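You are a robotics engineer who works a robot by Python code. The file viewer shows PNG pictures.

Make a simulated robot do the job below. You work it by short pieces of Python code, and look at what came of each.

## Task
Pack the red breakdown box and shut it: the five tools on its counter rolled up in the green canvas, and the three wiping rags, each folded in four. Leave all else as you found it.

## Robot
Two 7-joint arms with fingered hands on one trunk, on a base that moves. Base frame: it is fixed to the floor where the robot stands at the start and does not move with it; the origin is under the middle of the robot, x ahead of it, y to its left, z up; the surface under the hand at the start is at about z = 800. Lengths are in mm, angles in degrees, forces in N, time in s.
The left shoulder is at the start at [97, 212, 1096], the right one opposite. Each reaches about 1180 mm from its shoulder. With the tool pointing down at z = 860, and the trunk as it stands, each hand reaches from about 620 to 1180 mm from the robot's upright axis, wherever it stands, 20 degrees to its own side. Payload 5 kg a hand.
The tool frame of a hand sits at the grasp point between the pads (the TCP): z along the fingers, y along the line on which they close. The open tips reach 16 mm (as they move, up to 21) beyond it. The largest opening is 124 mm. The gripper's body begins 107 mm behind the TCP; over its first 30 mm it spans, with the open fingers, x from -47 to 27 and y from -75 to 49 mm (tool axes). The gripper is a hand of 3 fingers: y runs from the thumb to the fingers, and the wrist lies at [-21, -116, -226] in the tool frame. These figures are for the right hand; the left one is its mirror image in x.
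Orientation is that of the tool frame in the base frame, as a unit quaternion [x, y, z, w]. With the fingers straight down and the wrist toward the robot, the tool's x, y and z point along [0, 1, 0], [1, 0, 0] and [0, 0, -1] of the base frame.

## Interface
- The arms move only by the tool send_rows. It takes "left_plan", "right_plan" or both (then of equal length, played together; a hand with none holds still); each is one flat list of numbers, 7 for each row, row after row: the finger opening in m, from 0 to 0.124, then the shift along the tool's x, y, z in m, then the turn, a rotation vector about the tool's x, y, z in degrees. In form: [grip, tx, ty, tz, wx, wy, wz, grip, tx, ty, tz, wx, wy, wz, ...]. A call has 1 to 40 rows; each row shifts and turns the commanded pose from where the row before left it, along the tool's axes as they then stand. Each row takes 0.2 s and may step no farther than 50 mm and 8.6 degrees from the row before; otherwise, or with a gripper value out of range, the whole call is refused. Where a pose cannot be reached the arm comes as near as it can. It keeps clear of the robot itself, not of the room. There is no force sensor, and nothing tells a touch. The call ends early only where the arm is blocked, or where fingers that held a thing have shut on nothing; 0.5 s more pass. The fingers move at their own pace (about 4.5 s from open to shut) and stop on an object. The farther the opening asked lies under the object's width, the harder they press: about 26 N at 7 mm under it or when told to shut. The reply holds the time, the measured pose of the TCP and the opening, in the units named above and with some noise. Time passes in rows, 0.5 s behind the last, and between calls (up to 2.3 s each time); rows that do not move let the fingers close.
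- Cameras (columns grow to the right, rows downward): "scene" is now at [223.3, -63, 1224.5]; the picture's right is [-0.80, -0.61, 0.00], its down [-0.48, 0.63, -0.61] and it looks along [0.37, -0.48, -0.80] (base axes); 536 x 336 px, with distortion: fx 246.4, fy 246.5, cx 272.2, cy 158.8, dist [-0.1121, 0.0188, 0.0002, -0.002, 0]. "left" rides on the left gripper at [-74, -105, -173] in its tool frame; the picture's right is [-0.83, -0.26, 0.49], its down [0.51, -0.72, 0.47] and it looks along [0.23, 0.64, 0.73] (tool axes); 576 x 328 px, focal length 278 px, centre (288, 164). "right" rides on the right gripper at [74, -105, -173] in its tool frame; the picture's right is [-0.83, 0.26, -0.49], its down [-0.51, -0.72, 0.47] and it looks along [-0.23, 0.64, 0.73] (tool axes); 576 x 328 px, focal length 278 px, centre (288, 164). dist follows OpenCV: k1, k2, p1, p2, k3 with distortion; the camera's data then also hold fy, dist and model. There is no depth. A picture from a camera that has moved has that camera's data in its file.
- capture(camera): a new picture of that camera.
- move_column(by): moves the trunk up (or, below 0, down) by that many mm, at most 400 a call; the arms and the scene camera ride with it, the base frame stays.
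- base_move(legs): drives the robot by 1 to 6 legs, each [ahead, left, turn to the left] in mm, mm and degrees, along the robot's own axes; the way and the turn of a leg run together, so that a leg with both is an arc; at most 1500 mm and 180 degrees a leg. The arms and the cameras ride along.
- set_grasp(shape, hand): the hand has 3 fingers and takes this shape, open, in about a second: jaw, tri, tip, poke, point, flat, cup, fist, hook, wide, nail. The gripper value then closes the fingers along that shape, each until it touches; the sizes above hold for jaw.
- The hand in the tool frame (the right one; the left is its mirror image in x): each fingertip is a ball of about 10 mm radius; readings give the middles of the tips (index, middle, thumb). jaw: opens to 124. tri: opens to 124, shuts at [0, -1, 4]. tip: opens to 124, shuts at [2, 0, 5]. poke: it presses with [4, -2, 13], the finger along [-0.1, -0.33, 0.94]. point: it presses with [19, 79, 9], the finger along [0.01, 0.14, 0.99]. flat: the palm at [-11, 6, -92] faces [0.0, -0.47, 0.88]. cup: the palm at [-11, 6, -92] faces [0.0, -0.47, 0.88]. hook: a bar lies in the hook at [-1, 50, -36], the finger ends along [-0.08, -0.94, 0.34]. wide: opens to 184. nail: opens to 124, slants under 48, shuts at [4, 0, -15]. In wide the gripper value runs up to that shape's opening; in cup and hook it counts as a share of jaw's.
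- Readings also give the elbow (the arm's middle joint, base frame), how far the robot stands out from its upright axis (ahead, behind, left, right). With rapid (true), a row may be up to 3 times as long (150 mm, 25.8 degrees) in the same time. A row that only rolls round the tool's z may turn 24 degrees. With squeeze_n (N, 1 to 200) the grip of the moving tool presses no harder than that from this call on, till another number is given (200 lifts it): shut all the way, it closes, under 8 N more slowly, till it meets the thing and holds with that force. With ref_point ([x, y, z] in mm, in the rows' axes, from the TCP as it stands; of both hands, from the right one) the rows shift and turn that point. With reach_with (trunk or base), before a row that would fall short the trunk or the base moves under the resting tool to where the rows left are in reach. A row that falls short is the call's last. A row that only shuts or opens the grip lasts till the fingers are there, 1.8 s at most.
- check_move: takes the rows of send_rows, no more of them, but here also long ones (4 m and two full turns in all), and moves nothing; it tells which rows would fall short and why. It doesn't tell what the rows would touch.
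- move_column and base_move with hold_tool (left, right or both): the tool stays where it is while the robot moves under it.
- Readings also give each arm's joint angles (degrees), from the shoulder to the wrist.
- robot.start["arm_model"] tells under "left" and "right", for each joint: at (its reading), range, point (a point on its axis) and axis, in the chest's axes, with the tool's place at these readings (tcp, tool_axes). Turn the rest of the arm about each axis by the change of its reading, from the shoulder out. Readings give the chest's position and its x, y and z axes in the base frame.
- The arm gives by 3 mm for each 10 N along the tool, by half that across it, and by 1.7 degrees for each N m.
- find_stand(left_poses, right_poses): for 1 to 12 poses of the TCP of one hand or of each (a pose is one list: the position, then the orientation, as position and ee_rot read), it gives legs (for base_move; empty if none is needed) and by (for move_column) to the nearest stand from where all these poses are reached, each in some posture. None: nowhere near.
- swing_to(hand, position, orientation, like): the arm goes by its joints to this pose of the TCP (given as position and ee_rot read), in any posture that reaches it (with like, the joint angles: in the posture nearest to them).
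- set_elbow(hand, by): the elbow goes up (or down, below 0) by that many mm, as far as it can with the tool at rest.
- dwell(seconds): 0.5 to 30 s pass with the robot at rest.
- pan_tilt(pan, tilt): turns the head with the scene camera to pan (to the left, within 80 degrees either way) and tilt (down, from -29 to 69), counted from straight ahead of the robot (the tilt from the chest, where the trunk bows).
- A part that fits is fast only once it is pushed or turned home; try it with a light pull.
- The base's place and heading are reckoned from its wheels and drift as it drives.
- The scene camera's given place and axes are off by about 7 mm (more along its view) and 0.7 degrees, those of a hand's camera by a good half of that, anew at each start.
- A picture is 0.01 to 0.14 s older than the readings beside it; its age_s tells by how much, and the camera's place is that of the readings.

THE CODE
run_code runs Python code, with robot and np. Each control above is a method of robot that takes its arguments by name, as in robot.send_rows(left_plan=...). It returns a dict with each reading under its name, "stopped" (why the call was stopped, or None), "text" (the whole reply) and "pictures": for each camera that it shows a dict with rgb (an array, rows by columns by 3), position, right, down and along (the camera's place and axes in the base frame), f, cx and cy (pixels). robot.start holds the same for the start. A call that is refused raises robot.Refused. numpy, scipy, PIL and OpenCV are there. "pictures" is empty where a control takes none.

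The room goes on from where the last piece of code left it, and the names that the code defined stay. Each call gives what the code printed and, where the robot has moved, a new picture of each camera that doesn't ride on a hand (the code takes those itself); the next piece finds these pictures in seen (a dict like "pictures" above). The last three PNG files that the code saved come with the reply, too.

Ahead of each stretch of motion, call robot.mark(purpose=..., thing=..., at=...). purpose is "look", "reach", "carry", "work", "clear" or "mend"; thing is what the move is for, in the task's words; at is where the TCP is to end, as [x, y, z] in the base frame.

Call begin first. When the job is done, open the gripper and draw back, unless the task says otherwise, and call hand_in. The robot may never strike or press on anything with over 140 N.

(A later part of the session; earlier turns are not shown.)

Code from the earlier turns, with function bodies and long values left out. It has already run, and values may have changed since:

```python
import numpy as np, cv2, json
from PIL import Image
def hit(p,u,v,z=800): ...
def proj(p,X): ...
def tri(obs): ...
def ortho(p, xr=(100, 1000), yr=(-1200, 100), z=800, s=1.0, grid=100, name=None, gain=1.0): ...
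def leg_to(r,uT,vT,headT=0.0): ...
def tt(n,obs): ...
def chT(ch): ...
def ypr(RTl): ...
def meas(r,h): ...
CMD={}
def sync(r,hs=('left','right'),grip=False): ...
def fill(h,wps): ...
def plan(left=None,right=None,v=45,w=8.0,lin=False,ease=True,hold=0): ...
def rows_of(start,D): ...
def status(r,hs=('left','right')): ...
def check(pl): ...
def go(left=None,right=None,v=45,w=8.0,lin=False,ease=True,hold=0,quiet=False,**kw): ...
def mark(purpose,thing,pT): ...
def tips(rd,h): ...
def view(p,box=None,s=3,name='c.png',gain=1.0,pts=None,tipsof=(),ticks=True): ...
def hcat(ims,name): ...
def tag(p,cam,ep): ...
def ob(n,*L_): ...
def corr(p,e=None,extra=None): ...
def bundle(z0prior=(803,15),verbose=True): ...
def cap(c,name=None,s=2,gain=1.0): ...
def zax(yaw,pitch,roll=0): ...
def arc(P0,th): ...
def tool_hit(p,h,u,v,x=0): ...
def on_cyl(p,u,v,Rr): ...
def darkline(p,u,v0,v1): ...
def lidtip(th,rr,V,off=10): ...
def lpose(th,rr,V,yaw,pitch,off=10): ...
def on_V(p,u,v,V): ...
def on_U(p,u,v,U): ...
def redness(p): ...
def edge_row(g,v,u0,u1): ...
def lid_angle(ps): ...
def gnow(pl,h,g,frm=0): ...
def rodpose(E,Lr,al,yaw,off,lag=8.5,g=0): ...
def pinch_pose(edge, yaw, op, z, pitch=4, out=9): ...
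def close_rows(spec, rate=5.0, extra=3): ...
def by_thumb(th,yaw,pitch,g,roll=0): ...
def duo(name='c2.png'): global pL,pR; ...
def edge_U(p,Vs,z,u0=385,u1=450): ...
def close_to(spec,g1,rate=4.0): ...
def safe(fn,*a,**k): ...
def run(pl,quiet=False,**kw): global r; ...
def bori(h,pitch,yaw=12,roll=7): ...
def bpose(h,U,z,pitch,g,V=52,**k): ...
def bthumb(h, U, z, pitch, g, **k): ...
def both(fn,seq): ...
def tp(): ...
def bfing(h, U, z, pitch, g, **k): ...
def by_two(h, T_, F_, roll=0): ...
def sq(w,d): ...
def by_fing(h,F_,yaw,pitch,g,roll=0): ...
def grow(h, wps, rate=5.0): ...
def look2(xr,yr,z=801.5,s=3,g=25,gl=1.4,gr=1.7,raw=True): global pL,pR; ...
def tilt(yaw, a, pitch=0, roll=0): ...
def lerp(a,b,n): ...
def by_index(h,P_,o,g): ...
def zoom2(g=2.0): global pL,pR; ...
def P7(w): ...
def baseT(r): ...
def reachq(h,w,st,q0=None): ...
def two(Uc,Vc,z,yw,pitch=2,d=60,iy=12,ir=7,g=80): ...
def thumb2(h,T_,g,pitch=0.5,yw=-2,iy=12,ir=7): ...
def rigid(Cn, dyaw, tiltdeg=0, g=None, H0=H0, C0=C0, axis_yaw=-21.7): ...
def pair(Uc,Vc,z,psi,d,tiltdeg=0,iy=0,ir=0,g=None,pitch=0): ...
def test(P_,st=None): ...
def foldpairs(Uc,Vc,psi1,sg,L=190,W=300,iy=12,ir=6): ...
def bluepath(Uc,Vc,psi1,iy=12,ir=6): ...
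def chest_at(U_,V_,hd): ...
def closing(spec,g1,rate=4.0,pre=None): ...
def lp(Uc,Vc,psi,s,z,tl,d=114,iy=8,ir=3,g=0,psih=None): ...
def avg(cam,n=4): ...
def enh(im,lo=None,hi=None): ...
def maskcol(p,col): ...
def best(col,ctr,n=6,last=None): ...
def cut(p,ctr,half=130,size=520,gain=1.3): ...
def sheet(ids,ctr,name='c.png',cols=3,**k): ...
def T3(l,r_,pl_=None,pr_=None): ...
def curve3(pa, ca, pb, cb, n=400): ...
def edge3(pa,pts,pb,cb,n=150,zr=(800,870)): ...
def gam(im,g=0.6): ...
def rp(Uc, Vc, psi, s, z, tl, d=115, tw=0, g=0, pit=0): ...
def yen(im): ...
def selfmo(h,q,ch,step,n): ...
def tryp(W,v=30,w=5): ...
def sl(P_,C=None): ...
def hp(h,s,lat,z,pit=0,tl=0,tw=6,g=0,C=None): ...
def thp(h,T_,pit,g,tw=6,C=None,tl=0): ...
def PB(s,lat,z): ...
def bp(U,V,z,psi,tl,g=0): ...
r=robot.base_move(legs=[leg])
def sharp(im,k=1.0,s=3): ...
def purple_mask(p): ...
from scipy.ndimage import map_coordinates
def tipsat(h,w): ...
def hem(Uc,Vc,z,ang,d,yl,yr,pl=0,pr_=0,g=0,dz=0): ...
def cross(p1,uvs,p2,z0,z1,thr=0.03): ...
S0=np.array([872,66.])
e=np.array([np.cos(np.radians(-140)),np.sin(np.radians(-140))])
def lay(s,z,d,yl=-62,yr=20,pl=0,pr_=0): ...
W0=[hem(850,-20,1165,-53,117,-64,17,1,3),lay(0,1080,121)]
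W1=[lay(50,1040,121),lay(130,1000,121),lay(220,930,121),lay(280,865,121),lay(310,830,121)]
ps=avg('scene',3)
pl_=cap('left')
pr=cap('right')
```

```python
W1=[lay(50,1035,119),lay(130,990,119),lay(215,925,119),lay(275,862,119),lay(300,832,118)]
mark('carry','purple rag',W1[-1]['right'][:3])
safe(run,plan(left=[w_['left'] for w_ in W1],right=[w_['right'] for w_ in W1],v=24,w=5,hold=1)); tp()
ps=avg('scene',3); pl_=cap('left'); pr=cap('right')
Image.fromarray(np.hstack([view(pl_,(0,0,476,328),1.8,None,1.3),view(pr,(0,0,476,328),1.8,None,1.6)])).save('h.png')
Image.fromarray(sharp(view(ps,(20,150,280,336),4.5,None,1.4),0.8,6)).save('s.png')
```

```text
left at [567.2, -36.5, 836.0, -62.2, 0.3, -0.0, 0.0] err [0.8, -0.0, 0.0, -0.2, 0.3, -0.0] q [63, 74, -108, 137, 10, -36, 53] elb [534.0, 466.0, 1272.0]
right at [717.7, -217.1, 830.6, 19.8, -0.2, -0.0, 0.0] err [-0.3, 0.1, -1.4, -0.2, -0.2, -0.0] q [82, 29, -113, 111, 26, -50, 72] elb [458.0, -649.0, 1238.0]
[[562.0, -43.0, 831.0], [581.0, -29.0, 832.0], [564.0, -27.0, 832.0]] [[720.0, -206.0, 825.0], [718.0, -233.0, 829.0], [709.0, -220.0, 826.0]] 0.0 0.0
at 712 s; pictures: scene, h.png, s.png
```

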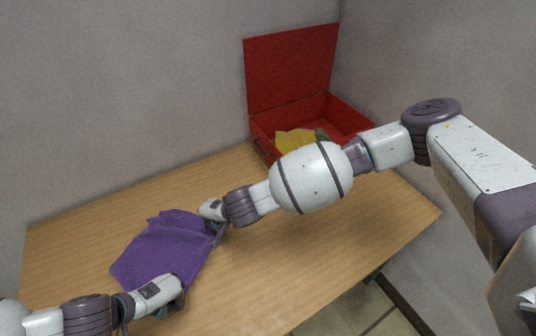

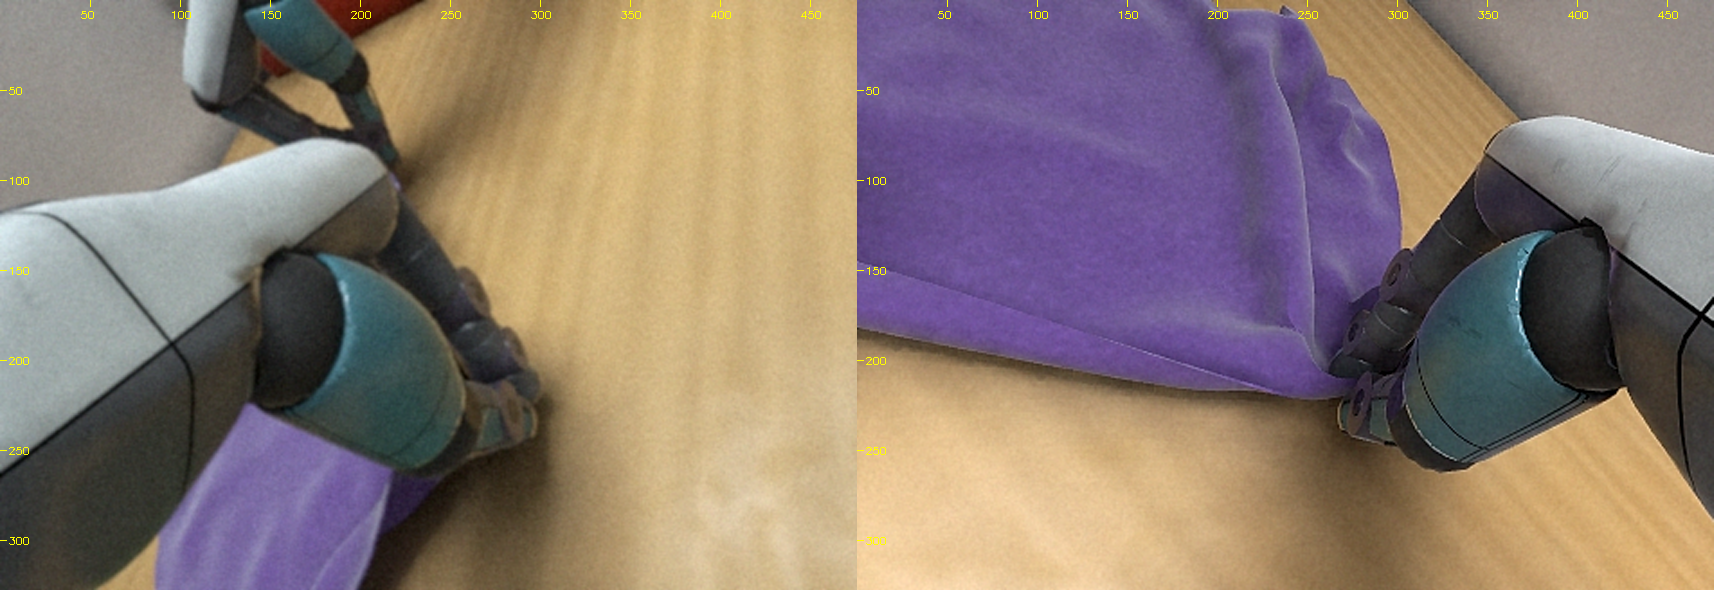

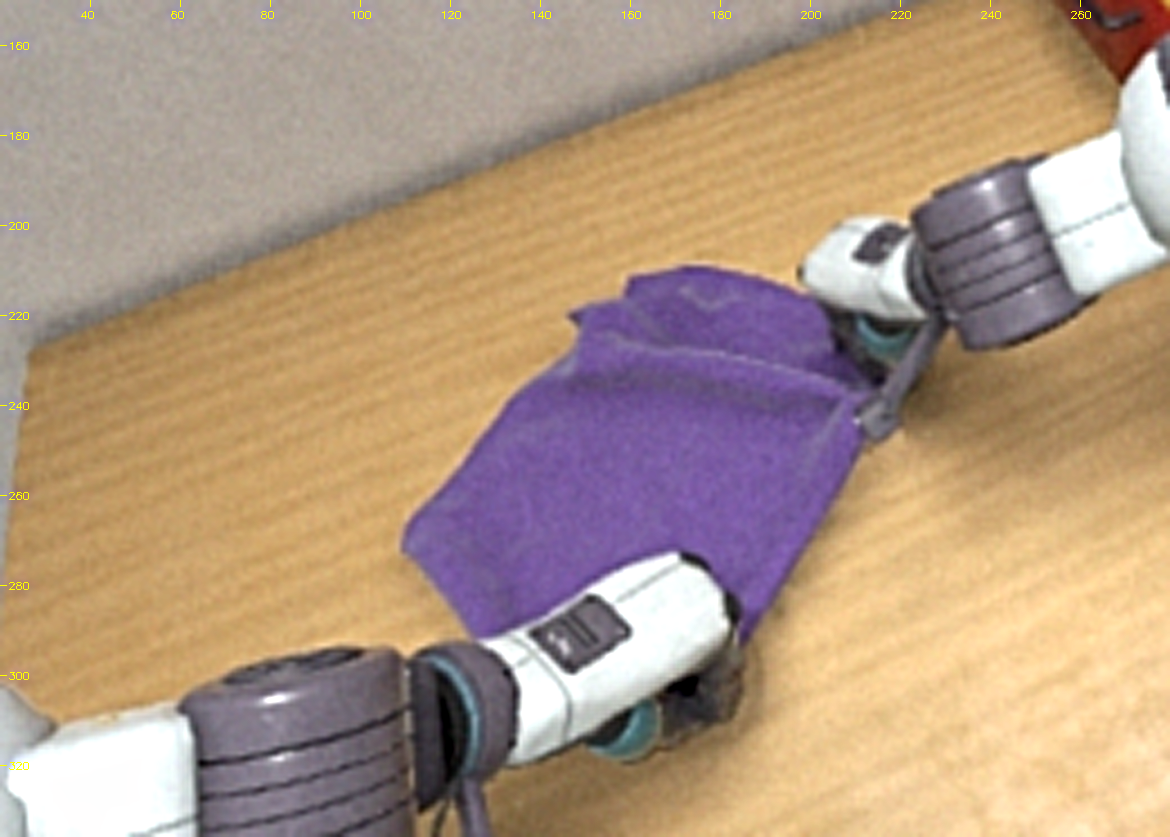

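```python
ps=avg('scene',8); pr=avg('right',4); pl_=avg('left',4)
a=sharp(ortho(ps,(500,980),(-300,220),z=804,s=1.7,grid=50,gain=1.4),0.8,6); b=sharp(ortho(pr,(500,980),(-300,220),z=804,s=1.7,grid=50,gain=1.7),0.8,4)
Image.fromarray(np.hstack([a,b])).save('o.png')
Image.fromarray(sharp(view(pr,(130,0,350,240),5,None,1.9),0.8,6)).save('r.png')
Image.fromarray(sharp(view(pl_,(60,190,310,328),5,None,1.5),0.8,6)).save('l.png')
```

```text
at 712 s; pictures: o.png, r.png, l.png
```

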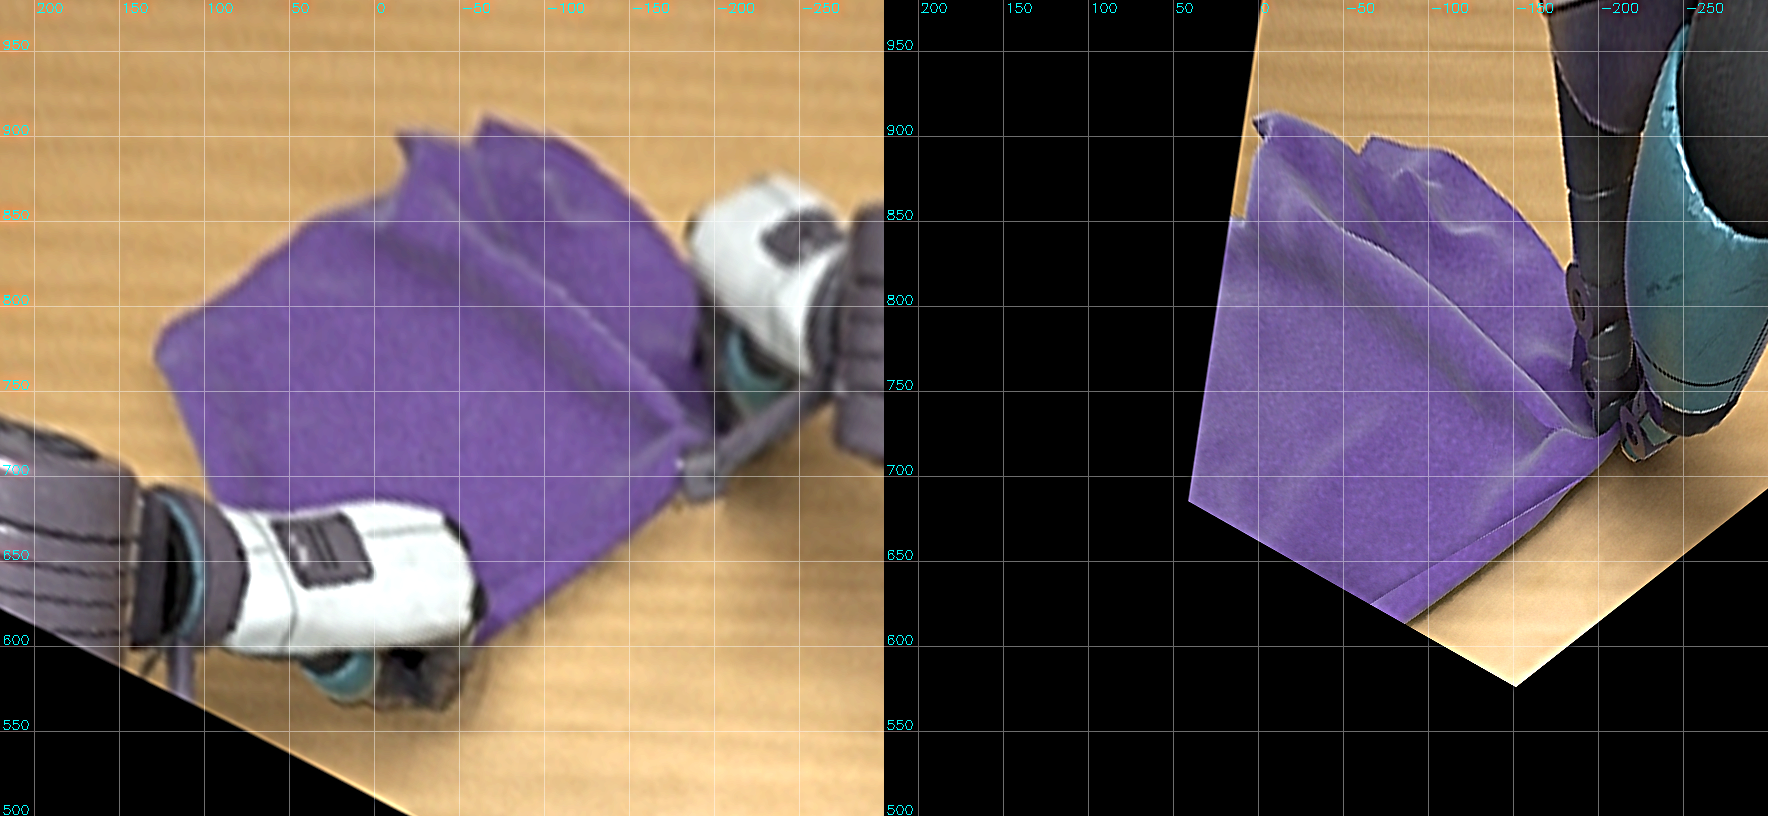

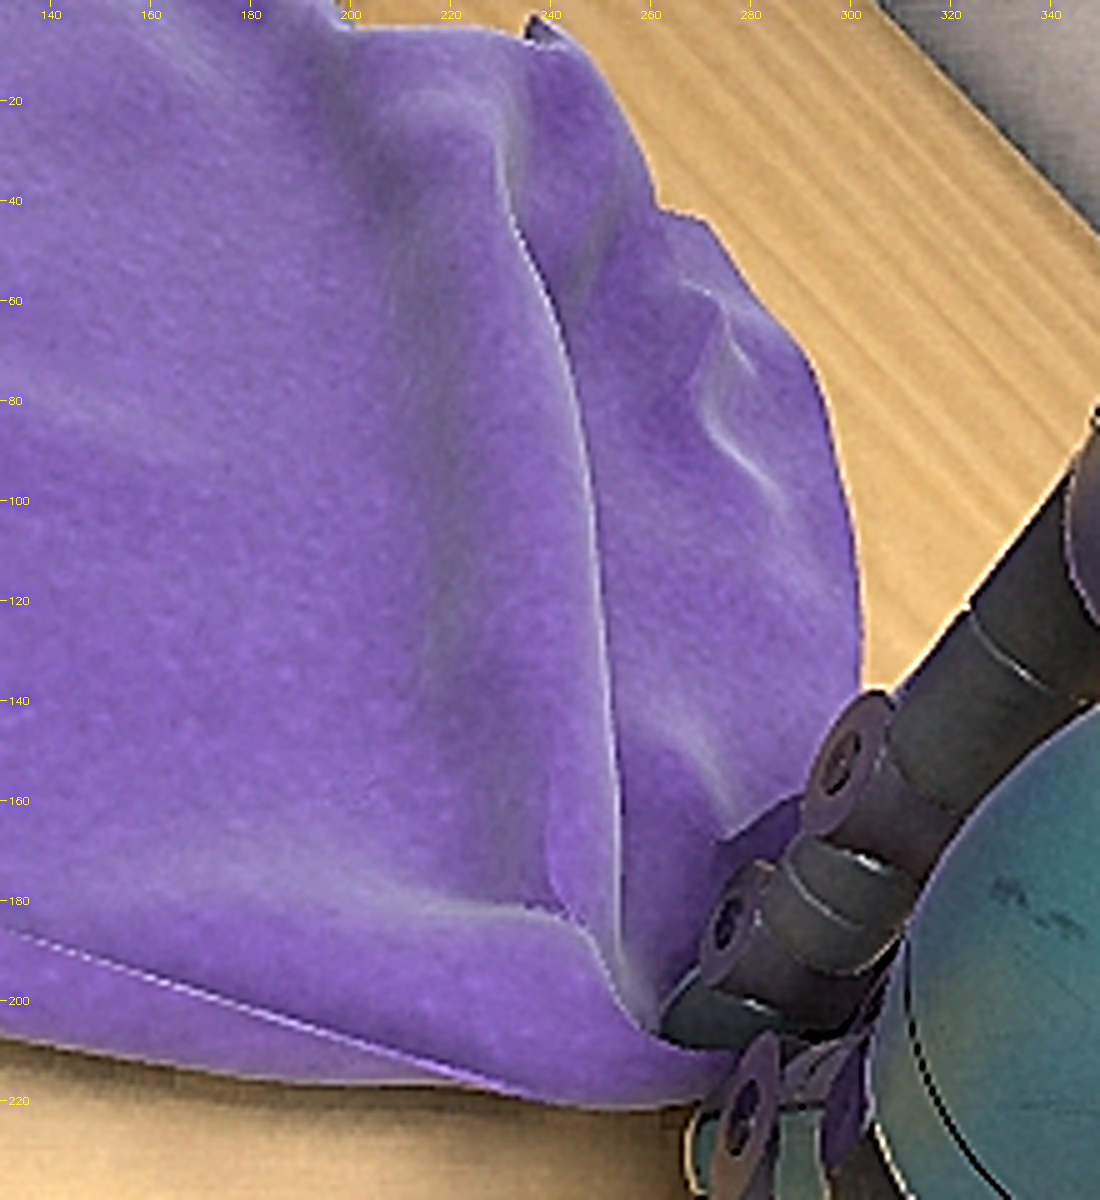

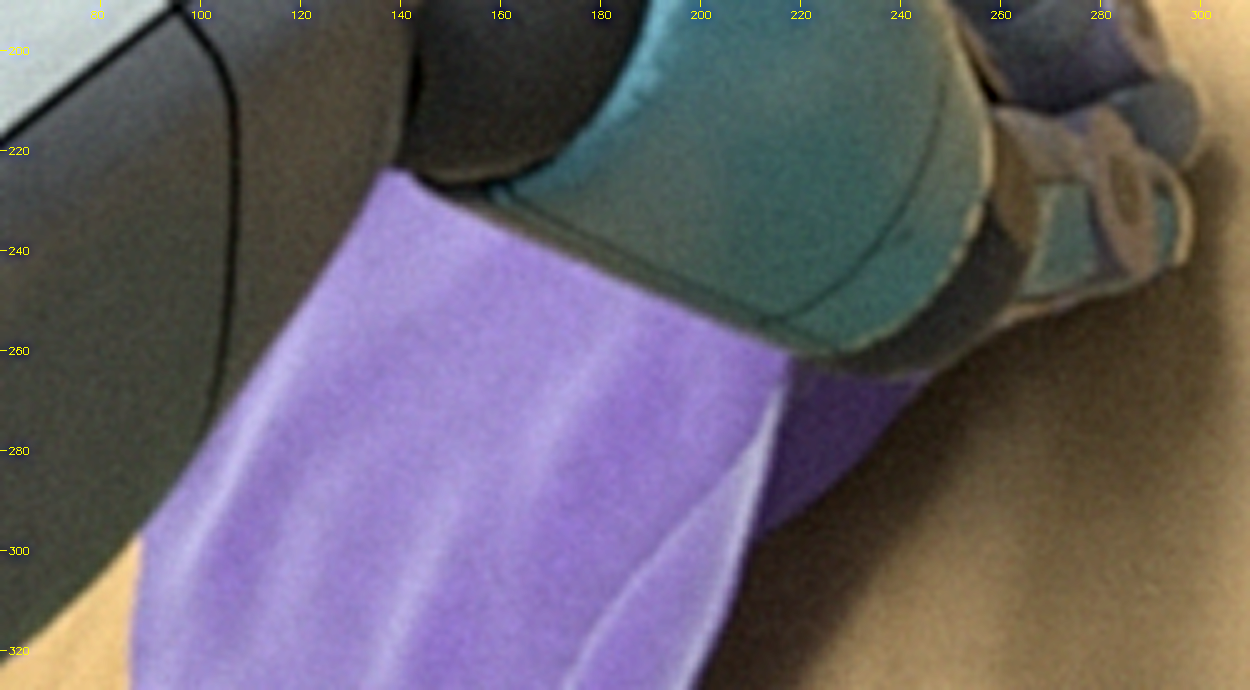

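```python
L0=CMD['left'].copy(); R0=CMD['right'].copy()
def rel(c,dz,g,dx=(0,0),dy=0,dp=0): w_=c.copy(); w_[2]+=dz; w_[6]=g; w_[0]+=dx[0]; w_[1]+=dx[1]; w_[3]+=dy; w_[4]+=dp; return w_
DL=np.array([rel(L0,-5,8),rel(L0,-8,15),rel(L0,-8,22),rel(L0,-7,29),rel(L0,-3,36),rel(L0,8,43),rel(L0,28,48),rel(L0,55,50,(2,8)),rel(L0,85,50,(8,22),2),rel(L0,105,50,(14,36),4)])
DR=np.array([rel(R0,-5,8),rel(R0,-8,15),rel(R0,-8,22),rel(R0,-7,29),rel(R0,-3,36),rel(R0,8,43),rel(R0,28,48,(-2,-4)),rel(R0,55,50,(-6,-12)),rel(R0,85,50,(-12,-22)),rel(R0,105,50,(-16,-30))])
mark('clear','purple rag',DR[-1][:3])
pl={'left':DL,'right':DR}; check(pl); safe(run,pl)
ps=avg('scene',6); pr=avg('right',3); pl_=avg('left',3)
a=sharp(ortho(ps,(500,980),(-300,220),z=804,s=1.7,grid=50,gain=1.4),0.8,6); b=sharp(ortho(pr,(500,980),(-300,220),z=804,s=1.7,grid=50,gain=1.7),0.8,4)
Image.fromarray(np.hstack([a,b])).save('o.png')
Image.fromarray(sharp(view(pr,(0,0,400,328),3.2,None,1.8),0.8,5)).save('r.png')
Image.fromarray(sharp(view(pl_,(60,100,460,328),3.2,None,1.4),0.8,5)).save('l.png')
```

```text
check(10 rows): left hand would fall short: row 9, 10 (row 9: joint 4 at its end (1 is at the shoulder); short by 6.0 mm and 0.0 degrees; the last pose is in reach with the trunk moved by -550.0 mm; with reach_with the robot looks for a place from which the rows are in reach)
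left fingertips at the last pose, as now bent (base frame): [[534.0, -216.0, 936.0], [558.0, -209.0, 937.0], [541.0, -203.0, 937.0]]
right fingertips at the last pose, as now bent (base frame): [[570.0, -476.0, 930.0], [560.0, -501.0, 934.0], [555.0, -486.0, 932.0]]
STOP: None ['left hand out of reach, approached as far as the arm can: row 9 (row 9: joint 4 at its end (1 is at the shoulder); short by 6.0 mm and 0.0 degrees)']
left at [574.3, -16.9, 914.8, -60.7, -0.2, -0.2, 48.5] err [-6.1, -16.5, -26.2, -2.7, -0.2, -0.2] q [72, 82, -108, 144, 24, -38, 44] elb [498.0, 497.0, 1321.0]
right at [705.7, -240.0, 915.6, 19.8, -0.0, 0.0, 49.2] err [3.6, 7.3, -21.4, -0.2, -0.0, 0.0] q [90, 34, -113, 120, 33, -52, 71] elb [445.0, -680.0, 1301.0]
resynced
at 715 s; pictures: scene, o.png, r.png, l.png
```

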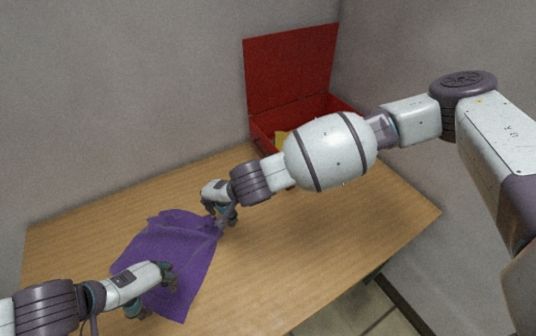

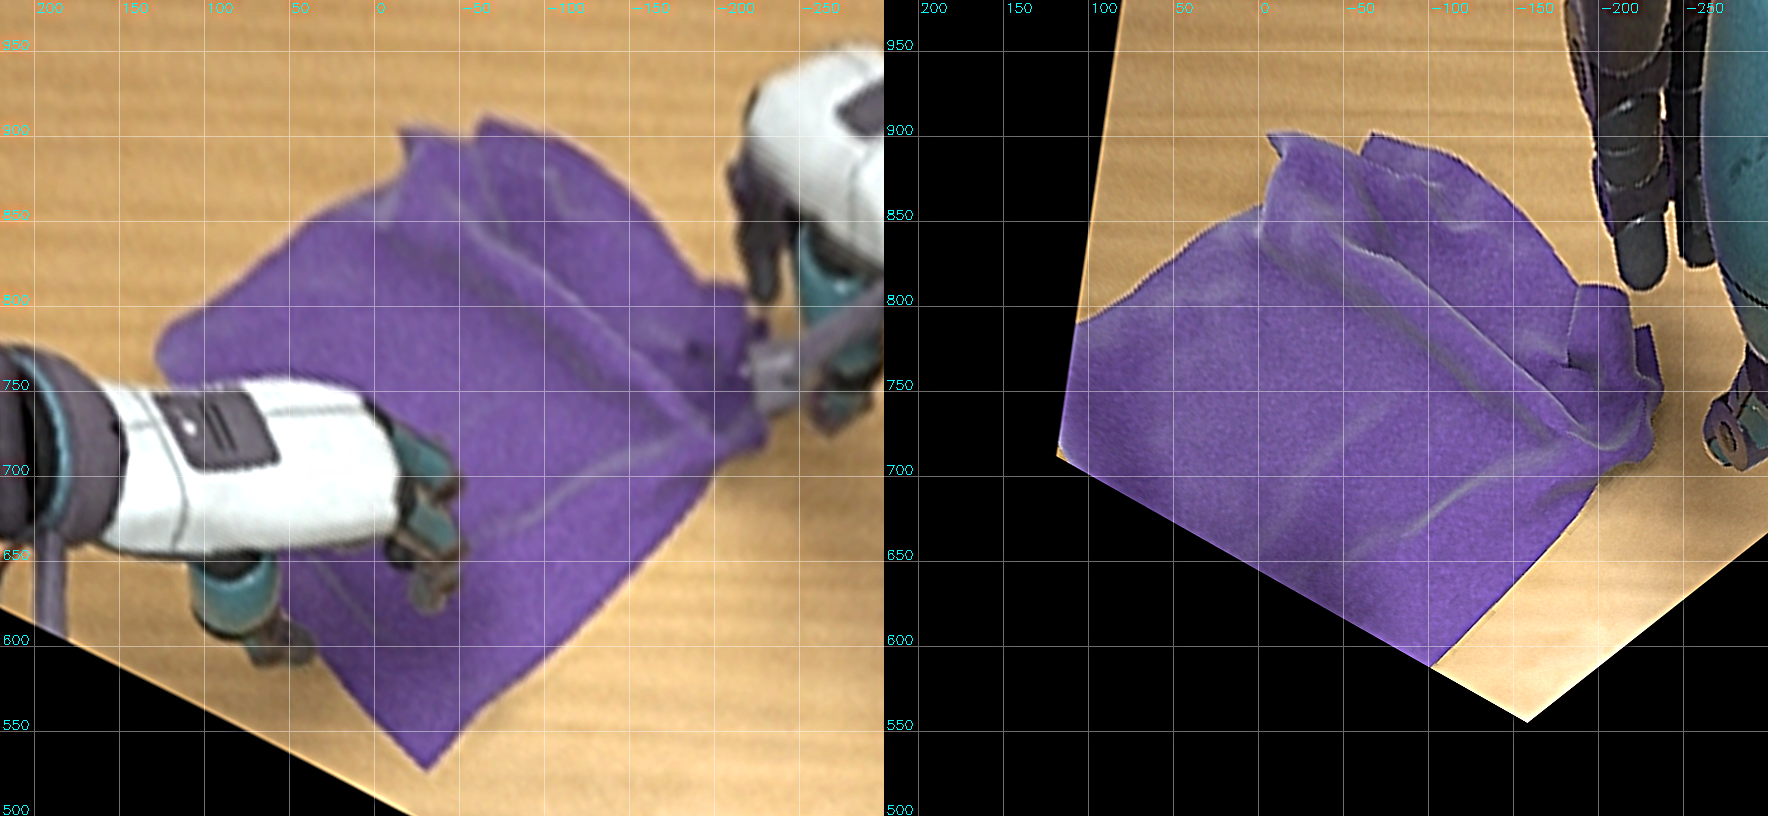

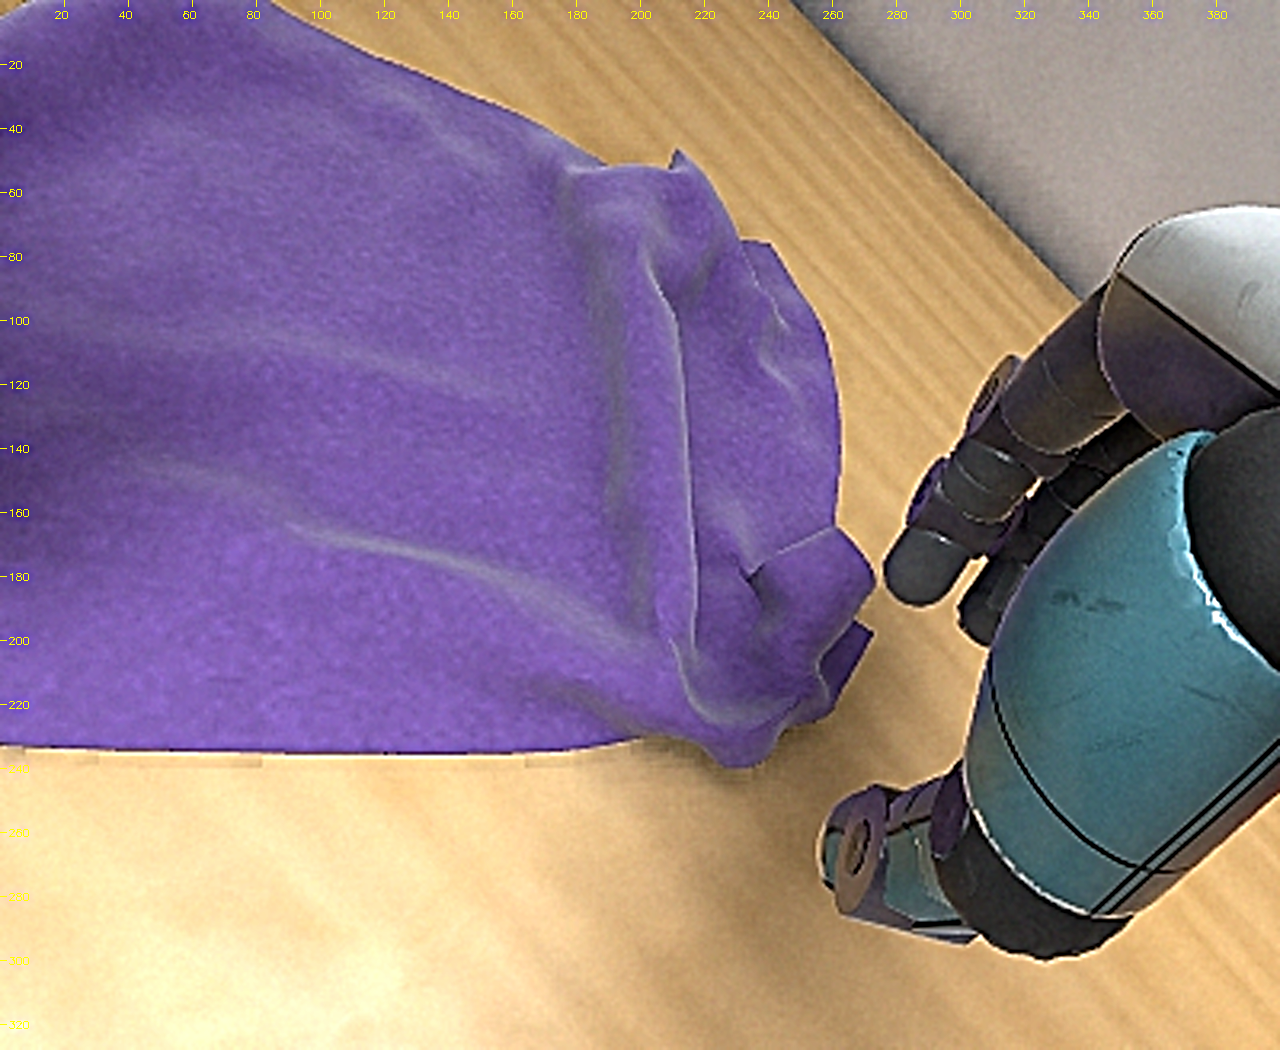

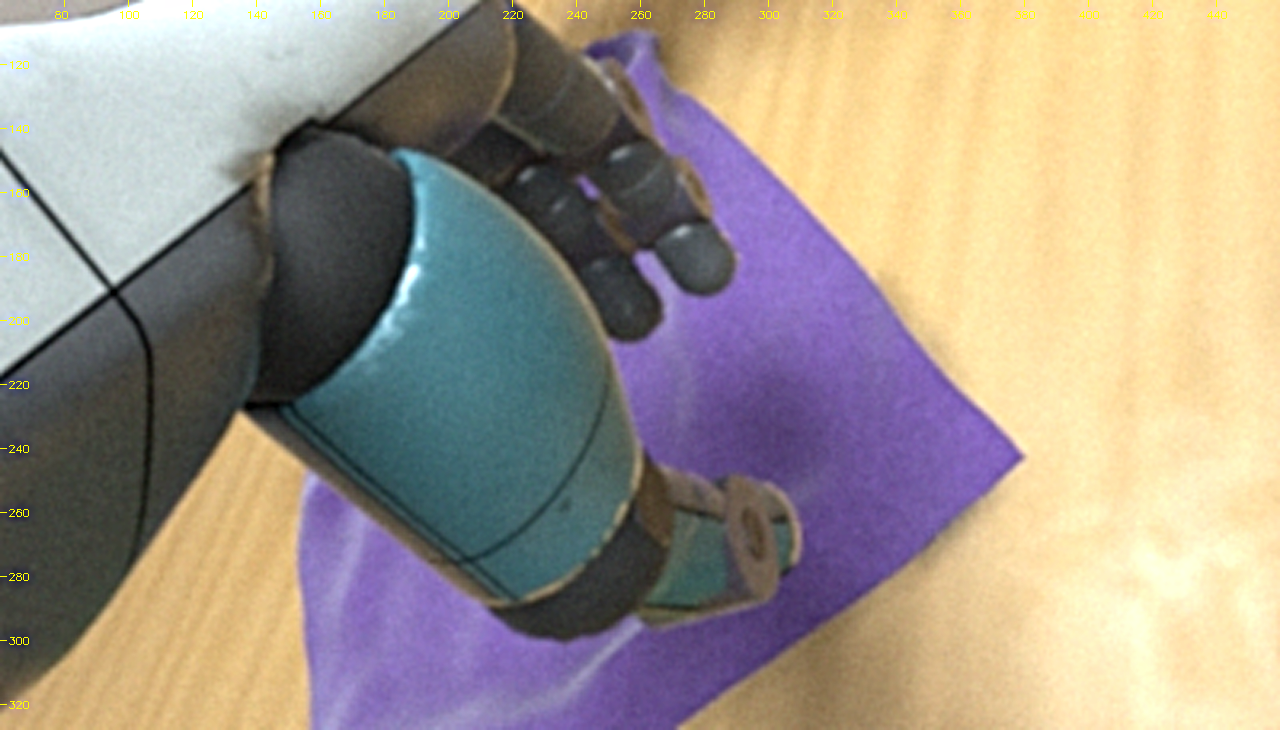

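```python
print('TL',hit(pl_,380,242,805.5),hit(ps,*proj(ps,[528,-30,804])[0],802))
print('hem L',[hit(pl_,u,v,805.5)[:2].round(0).tolist() for u,v in [(340,197),(310,160),(350,270),(310,300),(272,326)]])
print('TR',tri([(pr,272.5,197),(ps,*proj(ps,[792,-229,804])[0])]),hit(pr,272.5,197,803),hit(pr,259,223,803),hit(pr,256,208,803),hit(pr,266,194,803))
HL=[576,-20,880,-135,0,0,42]
for y in (-90,-110,-135): print(reachq('left',[576,-20,890,y,0,0],baseT(r),[72,82,-108,144,24,-38,44]))
print(reachq('left',[576,-20,820,-135,0,0],baseT(r),[72,82,-108,144,24,-38,44]))
check(plan(left=[[576,-19,900,-95,0,0,45],HL,[576,-20,820,-135,0,0,42]],right=[[740,-245,890,25,4,0,30],[770,-240,860,30,10,0,14],[770,-240,830,30,10,0,14]],v=30,w=7))
```

```text
TL [526.13033868 -32.37495213 805.5       ] [528.6669762  -29.61398448 802.        ]
hem L [[572.0, -81.0], [618.0, -134.0], [554.0, -3.0], [593.0, 29.0], [631.0, 59.0]]
TR (array([ 820.488393  , -232.39723325,  761.34847926]), [0.1, 0.1]) [ 790.18031578 -229.70557469  803.        ] [ 750.9937101  -239.14224966  803.        ] [ 761.95842116 -224.59378646  803.        ] [ 786.20534231 -221.31936517  803.        ]
([83, 79, -117, 135, 63, -28, -12], 0, 0, [528.0, 480.0, 1325.0])
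([88, 75, -119, 131, 90, -33, -48], 0, 0, [555.0, 461.0, 1329.0])
([89, 69, -118, 126, 104, -47, -76], 0, 0, [593.0, 429.0, 1325.0])
([87, 64, -124, 120, 105, -39, -81], 0, 0, [619.0, 400.0, 1307.0])
check(14 rows): every row is in reach
left fingertips at the last pose, as now bent (base frame): [[495.0, -235.0, 815.0], [506.0, -257.0, 815.0], [563.0, -214.0, 816.0]]
right fingertips at the last pose, as now bent (base frame): [[663.0, -490.0, 831.0], [667.0, -513.0, 832.0], [596.0, -510.0, 821.0]]
at 715 s; pictures: scene
```

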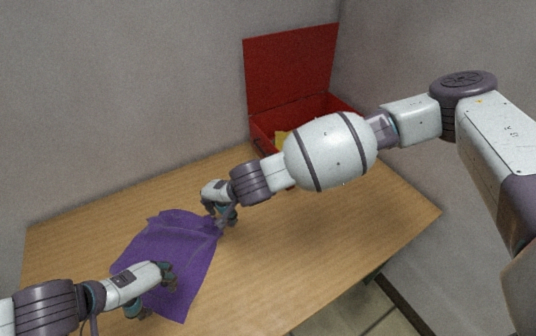

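```python
HL=[574,-17,860,-139,1,0,44]
HR=by_thumb([768,-236,850],28,14,14)
print(HR)
mark('reach','purple rag corners',HR[:3])
safe(go,left=[[576,-18,895,-100,0,0,45],HL],right=[[750,-236,893,24,7,0,28],HR],v=30,w=7.5,hold=1); tp()
pr=avg('right',3); pl_=avg('left',3); ps=avg('scene',5)
Image.fromarray(sharp(view(pr,(130,130,360,328),5,None,2.0,pts=np.array([[790,-230,803],[751,-239,803]])),0.8,6)).save('r.png')
Image.fromarray(sharp(view(pl_,(60,60,460,328),3.0,None,1.4,pts=tipsat('left',[574,-17,816,-139,1,0,44])),0.8,5)).save('l.png')
```

```text
[np.float64(781.324188001523), np.float64(-228.9154035703595), np.float64(857.6788350372433), 28, 14, 0, 14]
left at [574.6, -16.9, 860.2, -138.7, 1.2, 0.3, 44.9] err [0.6, 0.1, 0.2, 0.3, 0.2, 0.3] q [86, 67, -118, 123, 106, -47, -83] elb [602.0, 419.0, 1311.0]
right at [781.0, -228.3, 858.1, 28.1, 13.8, -0.2, 12.2] err [-0.3, 0.6, 0.4, 0.1, -0.2, -0.2] q [80, 33, -109, 107, 13, -34, 70] elb [431.0, -670.0, 1227.0]
[[544.0, -30.0, 856.0], [561.0, -50.0, 856.0], [600.0, 4.0, 855.0]] [[792.0, -214.0, 857.0], [803.0, -234.0, 857.0], [767.0, -236.0, 851.0]] 44.9 12.2
at 718 s; pictures: scene, r.png, l.png
```

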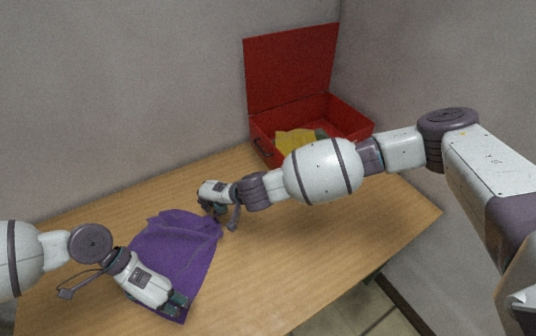

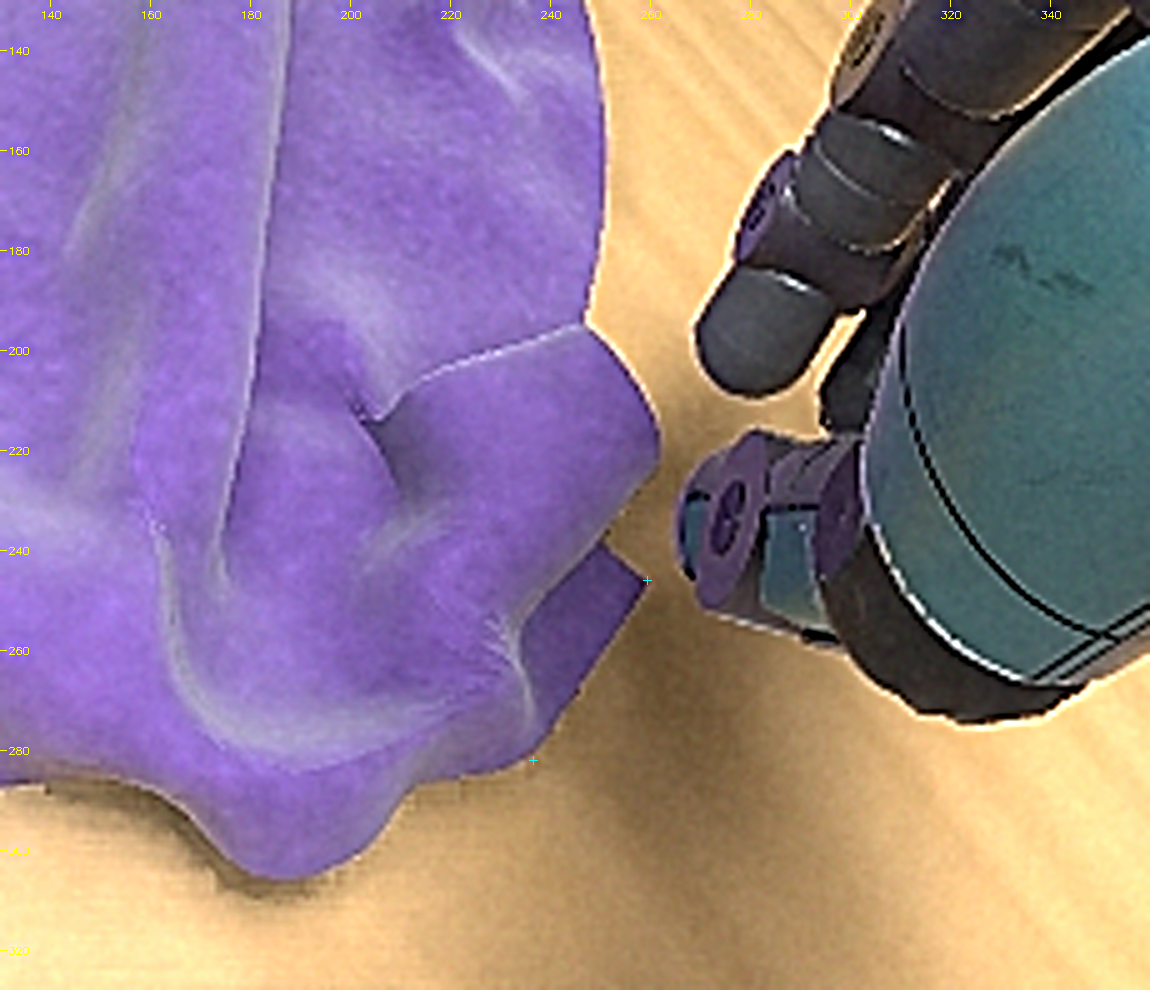

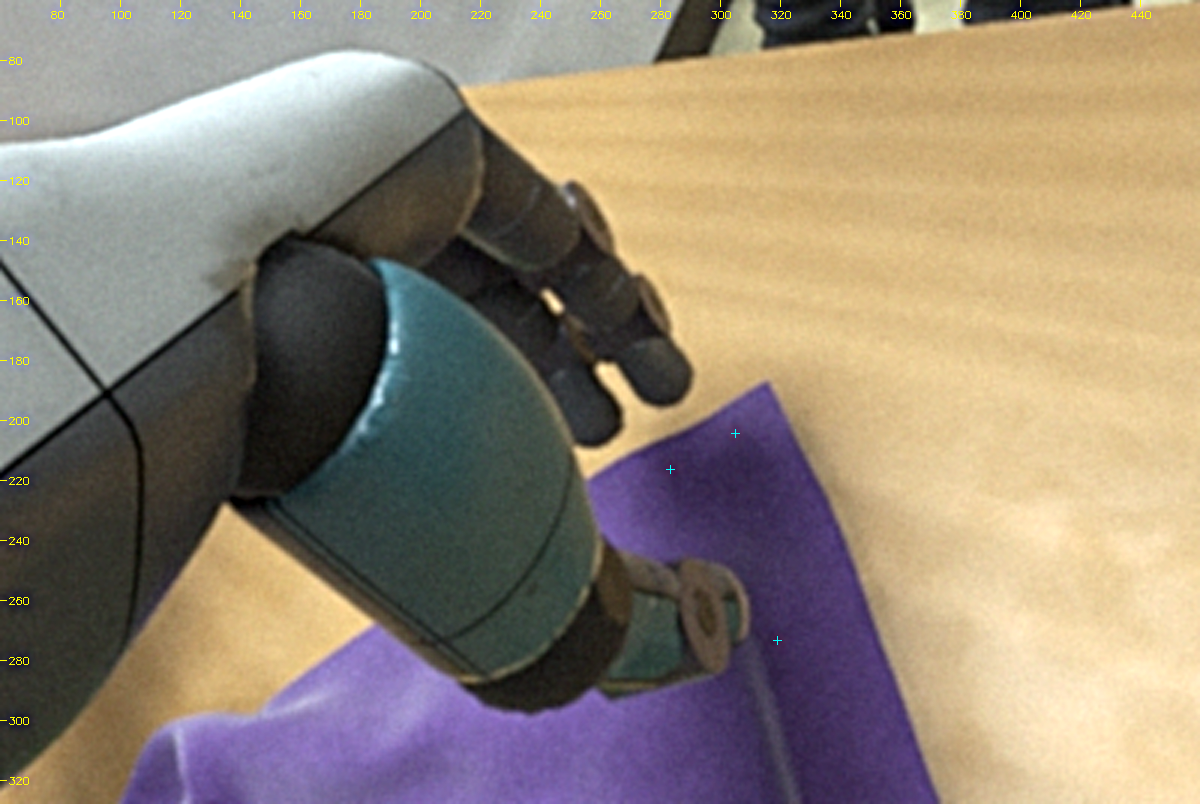

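```python
GL=[573,-18,816.5,-139,1,0,44]
GR=by_thumb([778,-227,809.3],28,20,12)
mark('reach','purple rag corners',GL[:3])
safe(go,left=[[573,-18,830,-139,1,0,44],GL],right=[by_thumb([778,-229,824],28,19,12),GR],v=[16,6],w=5,hold=1); tp()
pr=avg('right',2); pl_=avg('left',2)
a=view(pl_,(200,130,400,328),3.6,None,1.5); b=view(pr,(180,130,380,328),3.6,None,1.9)
Image.fromarray(np.hstack([a,b])).save('h.png')
```

```text
left at [573.7, -18.8, 819.4, -138.6, 0.9, 0.1, 44.9] err [0.7, -0.8, 2.9, 0.4, -0.1, 0.1] q [82, 65, -118, 120, 105, -44, -84] elb [612.0, 405.0, 1292.0]
right at [788.8, -220.5, 819.3, 28.2, 19.5, 0.0, 12.5] err [-0.9, 0.2, 1.1, 0.2, -0.5, 0.0] q [70, 33, -103, 103, 0, -30, 74] elb [405.0, -661.0, 1168.0]
[[544.0, -32.0, 815.0], [560.0, -52.0, 815.0], [599.0, 2.0, 814.0]] [[800.0, -206.0, 820.0], [811.0, -226.0, 820.0], [776.0, -228.0, 810.0]] 44.9 12.5
at 720 s; pictures: scene, h.png
```

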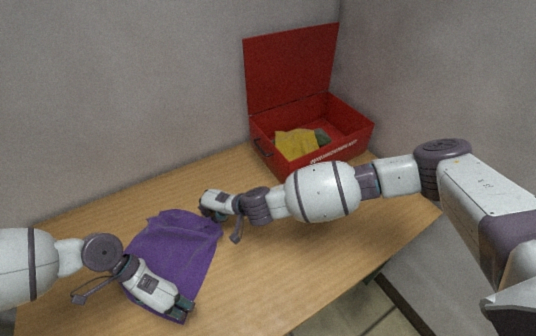

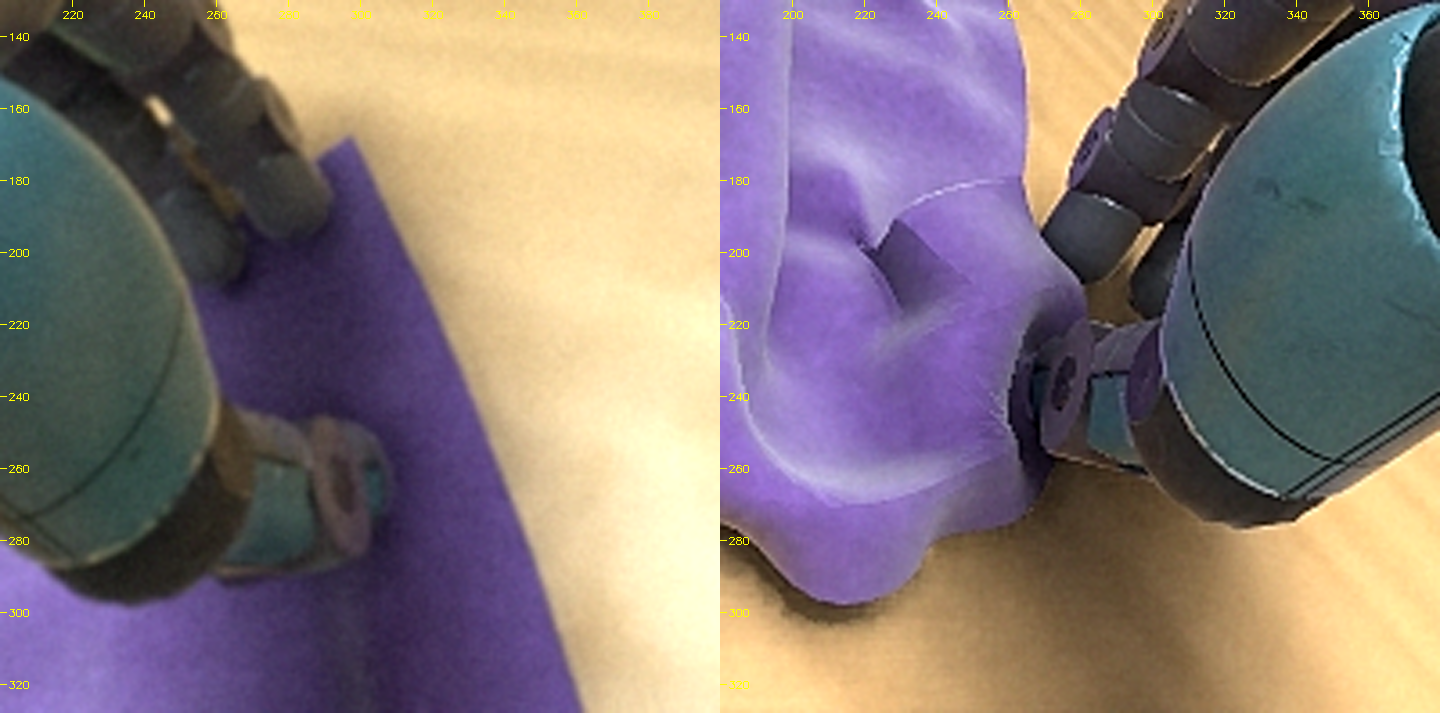

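```python
E1=np.array(by_thumb([777,-228,808.3],28,20,12)); E2=np.array(by_thumb([775,-256,808.3],28,20,12)); E3=np.array(by_thumb([768,-276,808.3],28,20,12))
DR=np.array([E1]+lerp(E1,E2,4)+lerp(E2,E3,4)+[E3]); 
cl=CMD['left'].copy(); cl[6]=0; DL=np.array([cl]*len(DR))
mark('work','purple rag corner',E3[:3])
safe(run,{'left':DL,'right':DR}); tp()
pr=avg('right',2); pl_=avg('left',2)
a=view(pl_,(200,130,400,328),3.6,None,1.5); b=view(pr,(120,70,380,328),2.77,None,1.9)
Image.fromarray(np.hstack([a[:712],b[:712]])).save('h.png')
```

```text
left at [574.3, -18.9, 819.3, -138.7, 1.0, 0.3, 0.0] err [1.3, -0.9, 2.8, 0.3, 0.0, 0.3] q [82, 65, -118, 119, 105, -44, -85] elb [612.0, 405.0, 1292.0]
right at [779.4, -267.3, 820.1, 28.3, 19.7, 0.2, 12.9] err [-0.3, 2.4, 2.9, 0.3, -0.3, 0.2] q [70, 38, -103, 104, -1, -26, 73] elb [376.0, -689.0, 1179.0]
[[564.0, -13.0, 814.0], [583.0, -31.0, 816.0], [584.0, -11.0, 817.0]] [[790.0, -253.0, 821.0], [801.0, -273.0, 821.0], [767.0, -275.0, 811.0]] 0.0 12.9
at 723 s; pictures: scene, h.png
```

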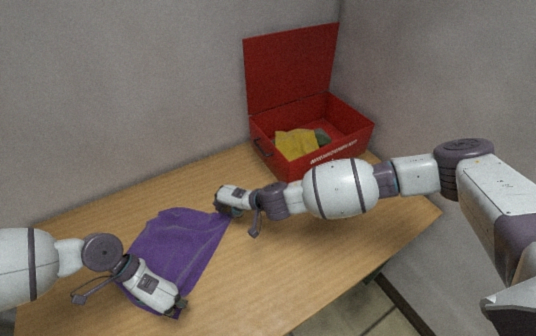

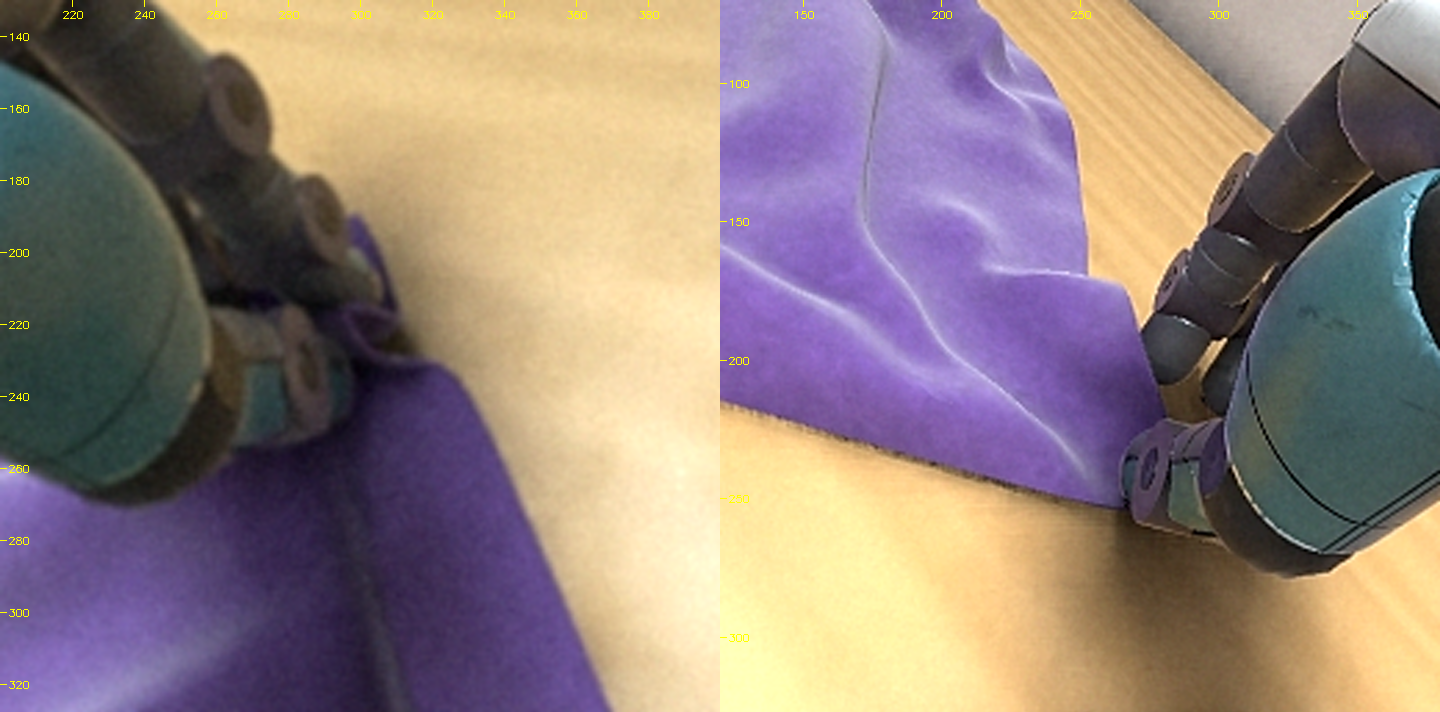

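```python
mark('reach','purple rag corner',(778,-240,850))
safe(go,right=[by_thumb([767,-275,822],28,19,18),[776,-246,850,38,6,0,42]],v=12,w=5,hold=2); tp()
pr=avg('right',3)
Image.fromarray(sharp(view(pr,(130,70,380,328),4,None,1.9),0.8,5)).save('r.png')
Image.fromarray(sharp(ortho(pr,(680,880),(-330,-130),z=803,s=4.5,grid=25,gain=1.8),0.8,5)).save('o.png')
```

```text
right at [775.6, -245.8, 850.1, 38.2, 5.8, -0.1, 40.3] err [-0.4, 0.2, 0.1, 0.2, -0.2, -0.1] q [94, 28, -124, 103, 29, -22, 63] elb [480.0, -649.0, 1318.0]
[[566.0, -12.0, 816.0], [586.0, -33.0, 816.0], [586.0, -13.0, 815.0]] [[795.0, -220.0, 848.0], [810.0, -238.0, 848.0], [750.0, -265.0, 843.0]] 0.0 40.3
at 725 s; pictures: scene, r.png, o.png
```

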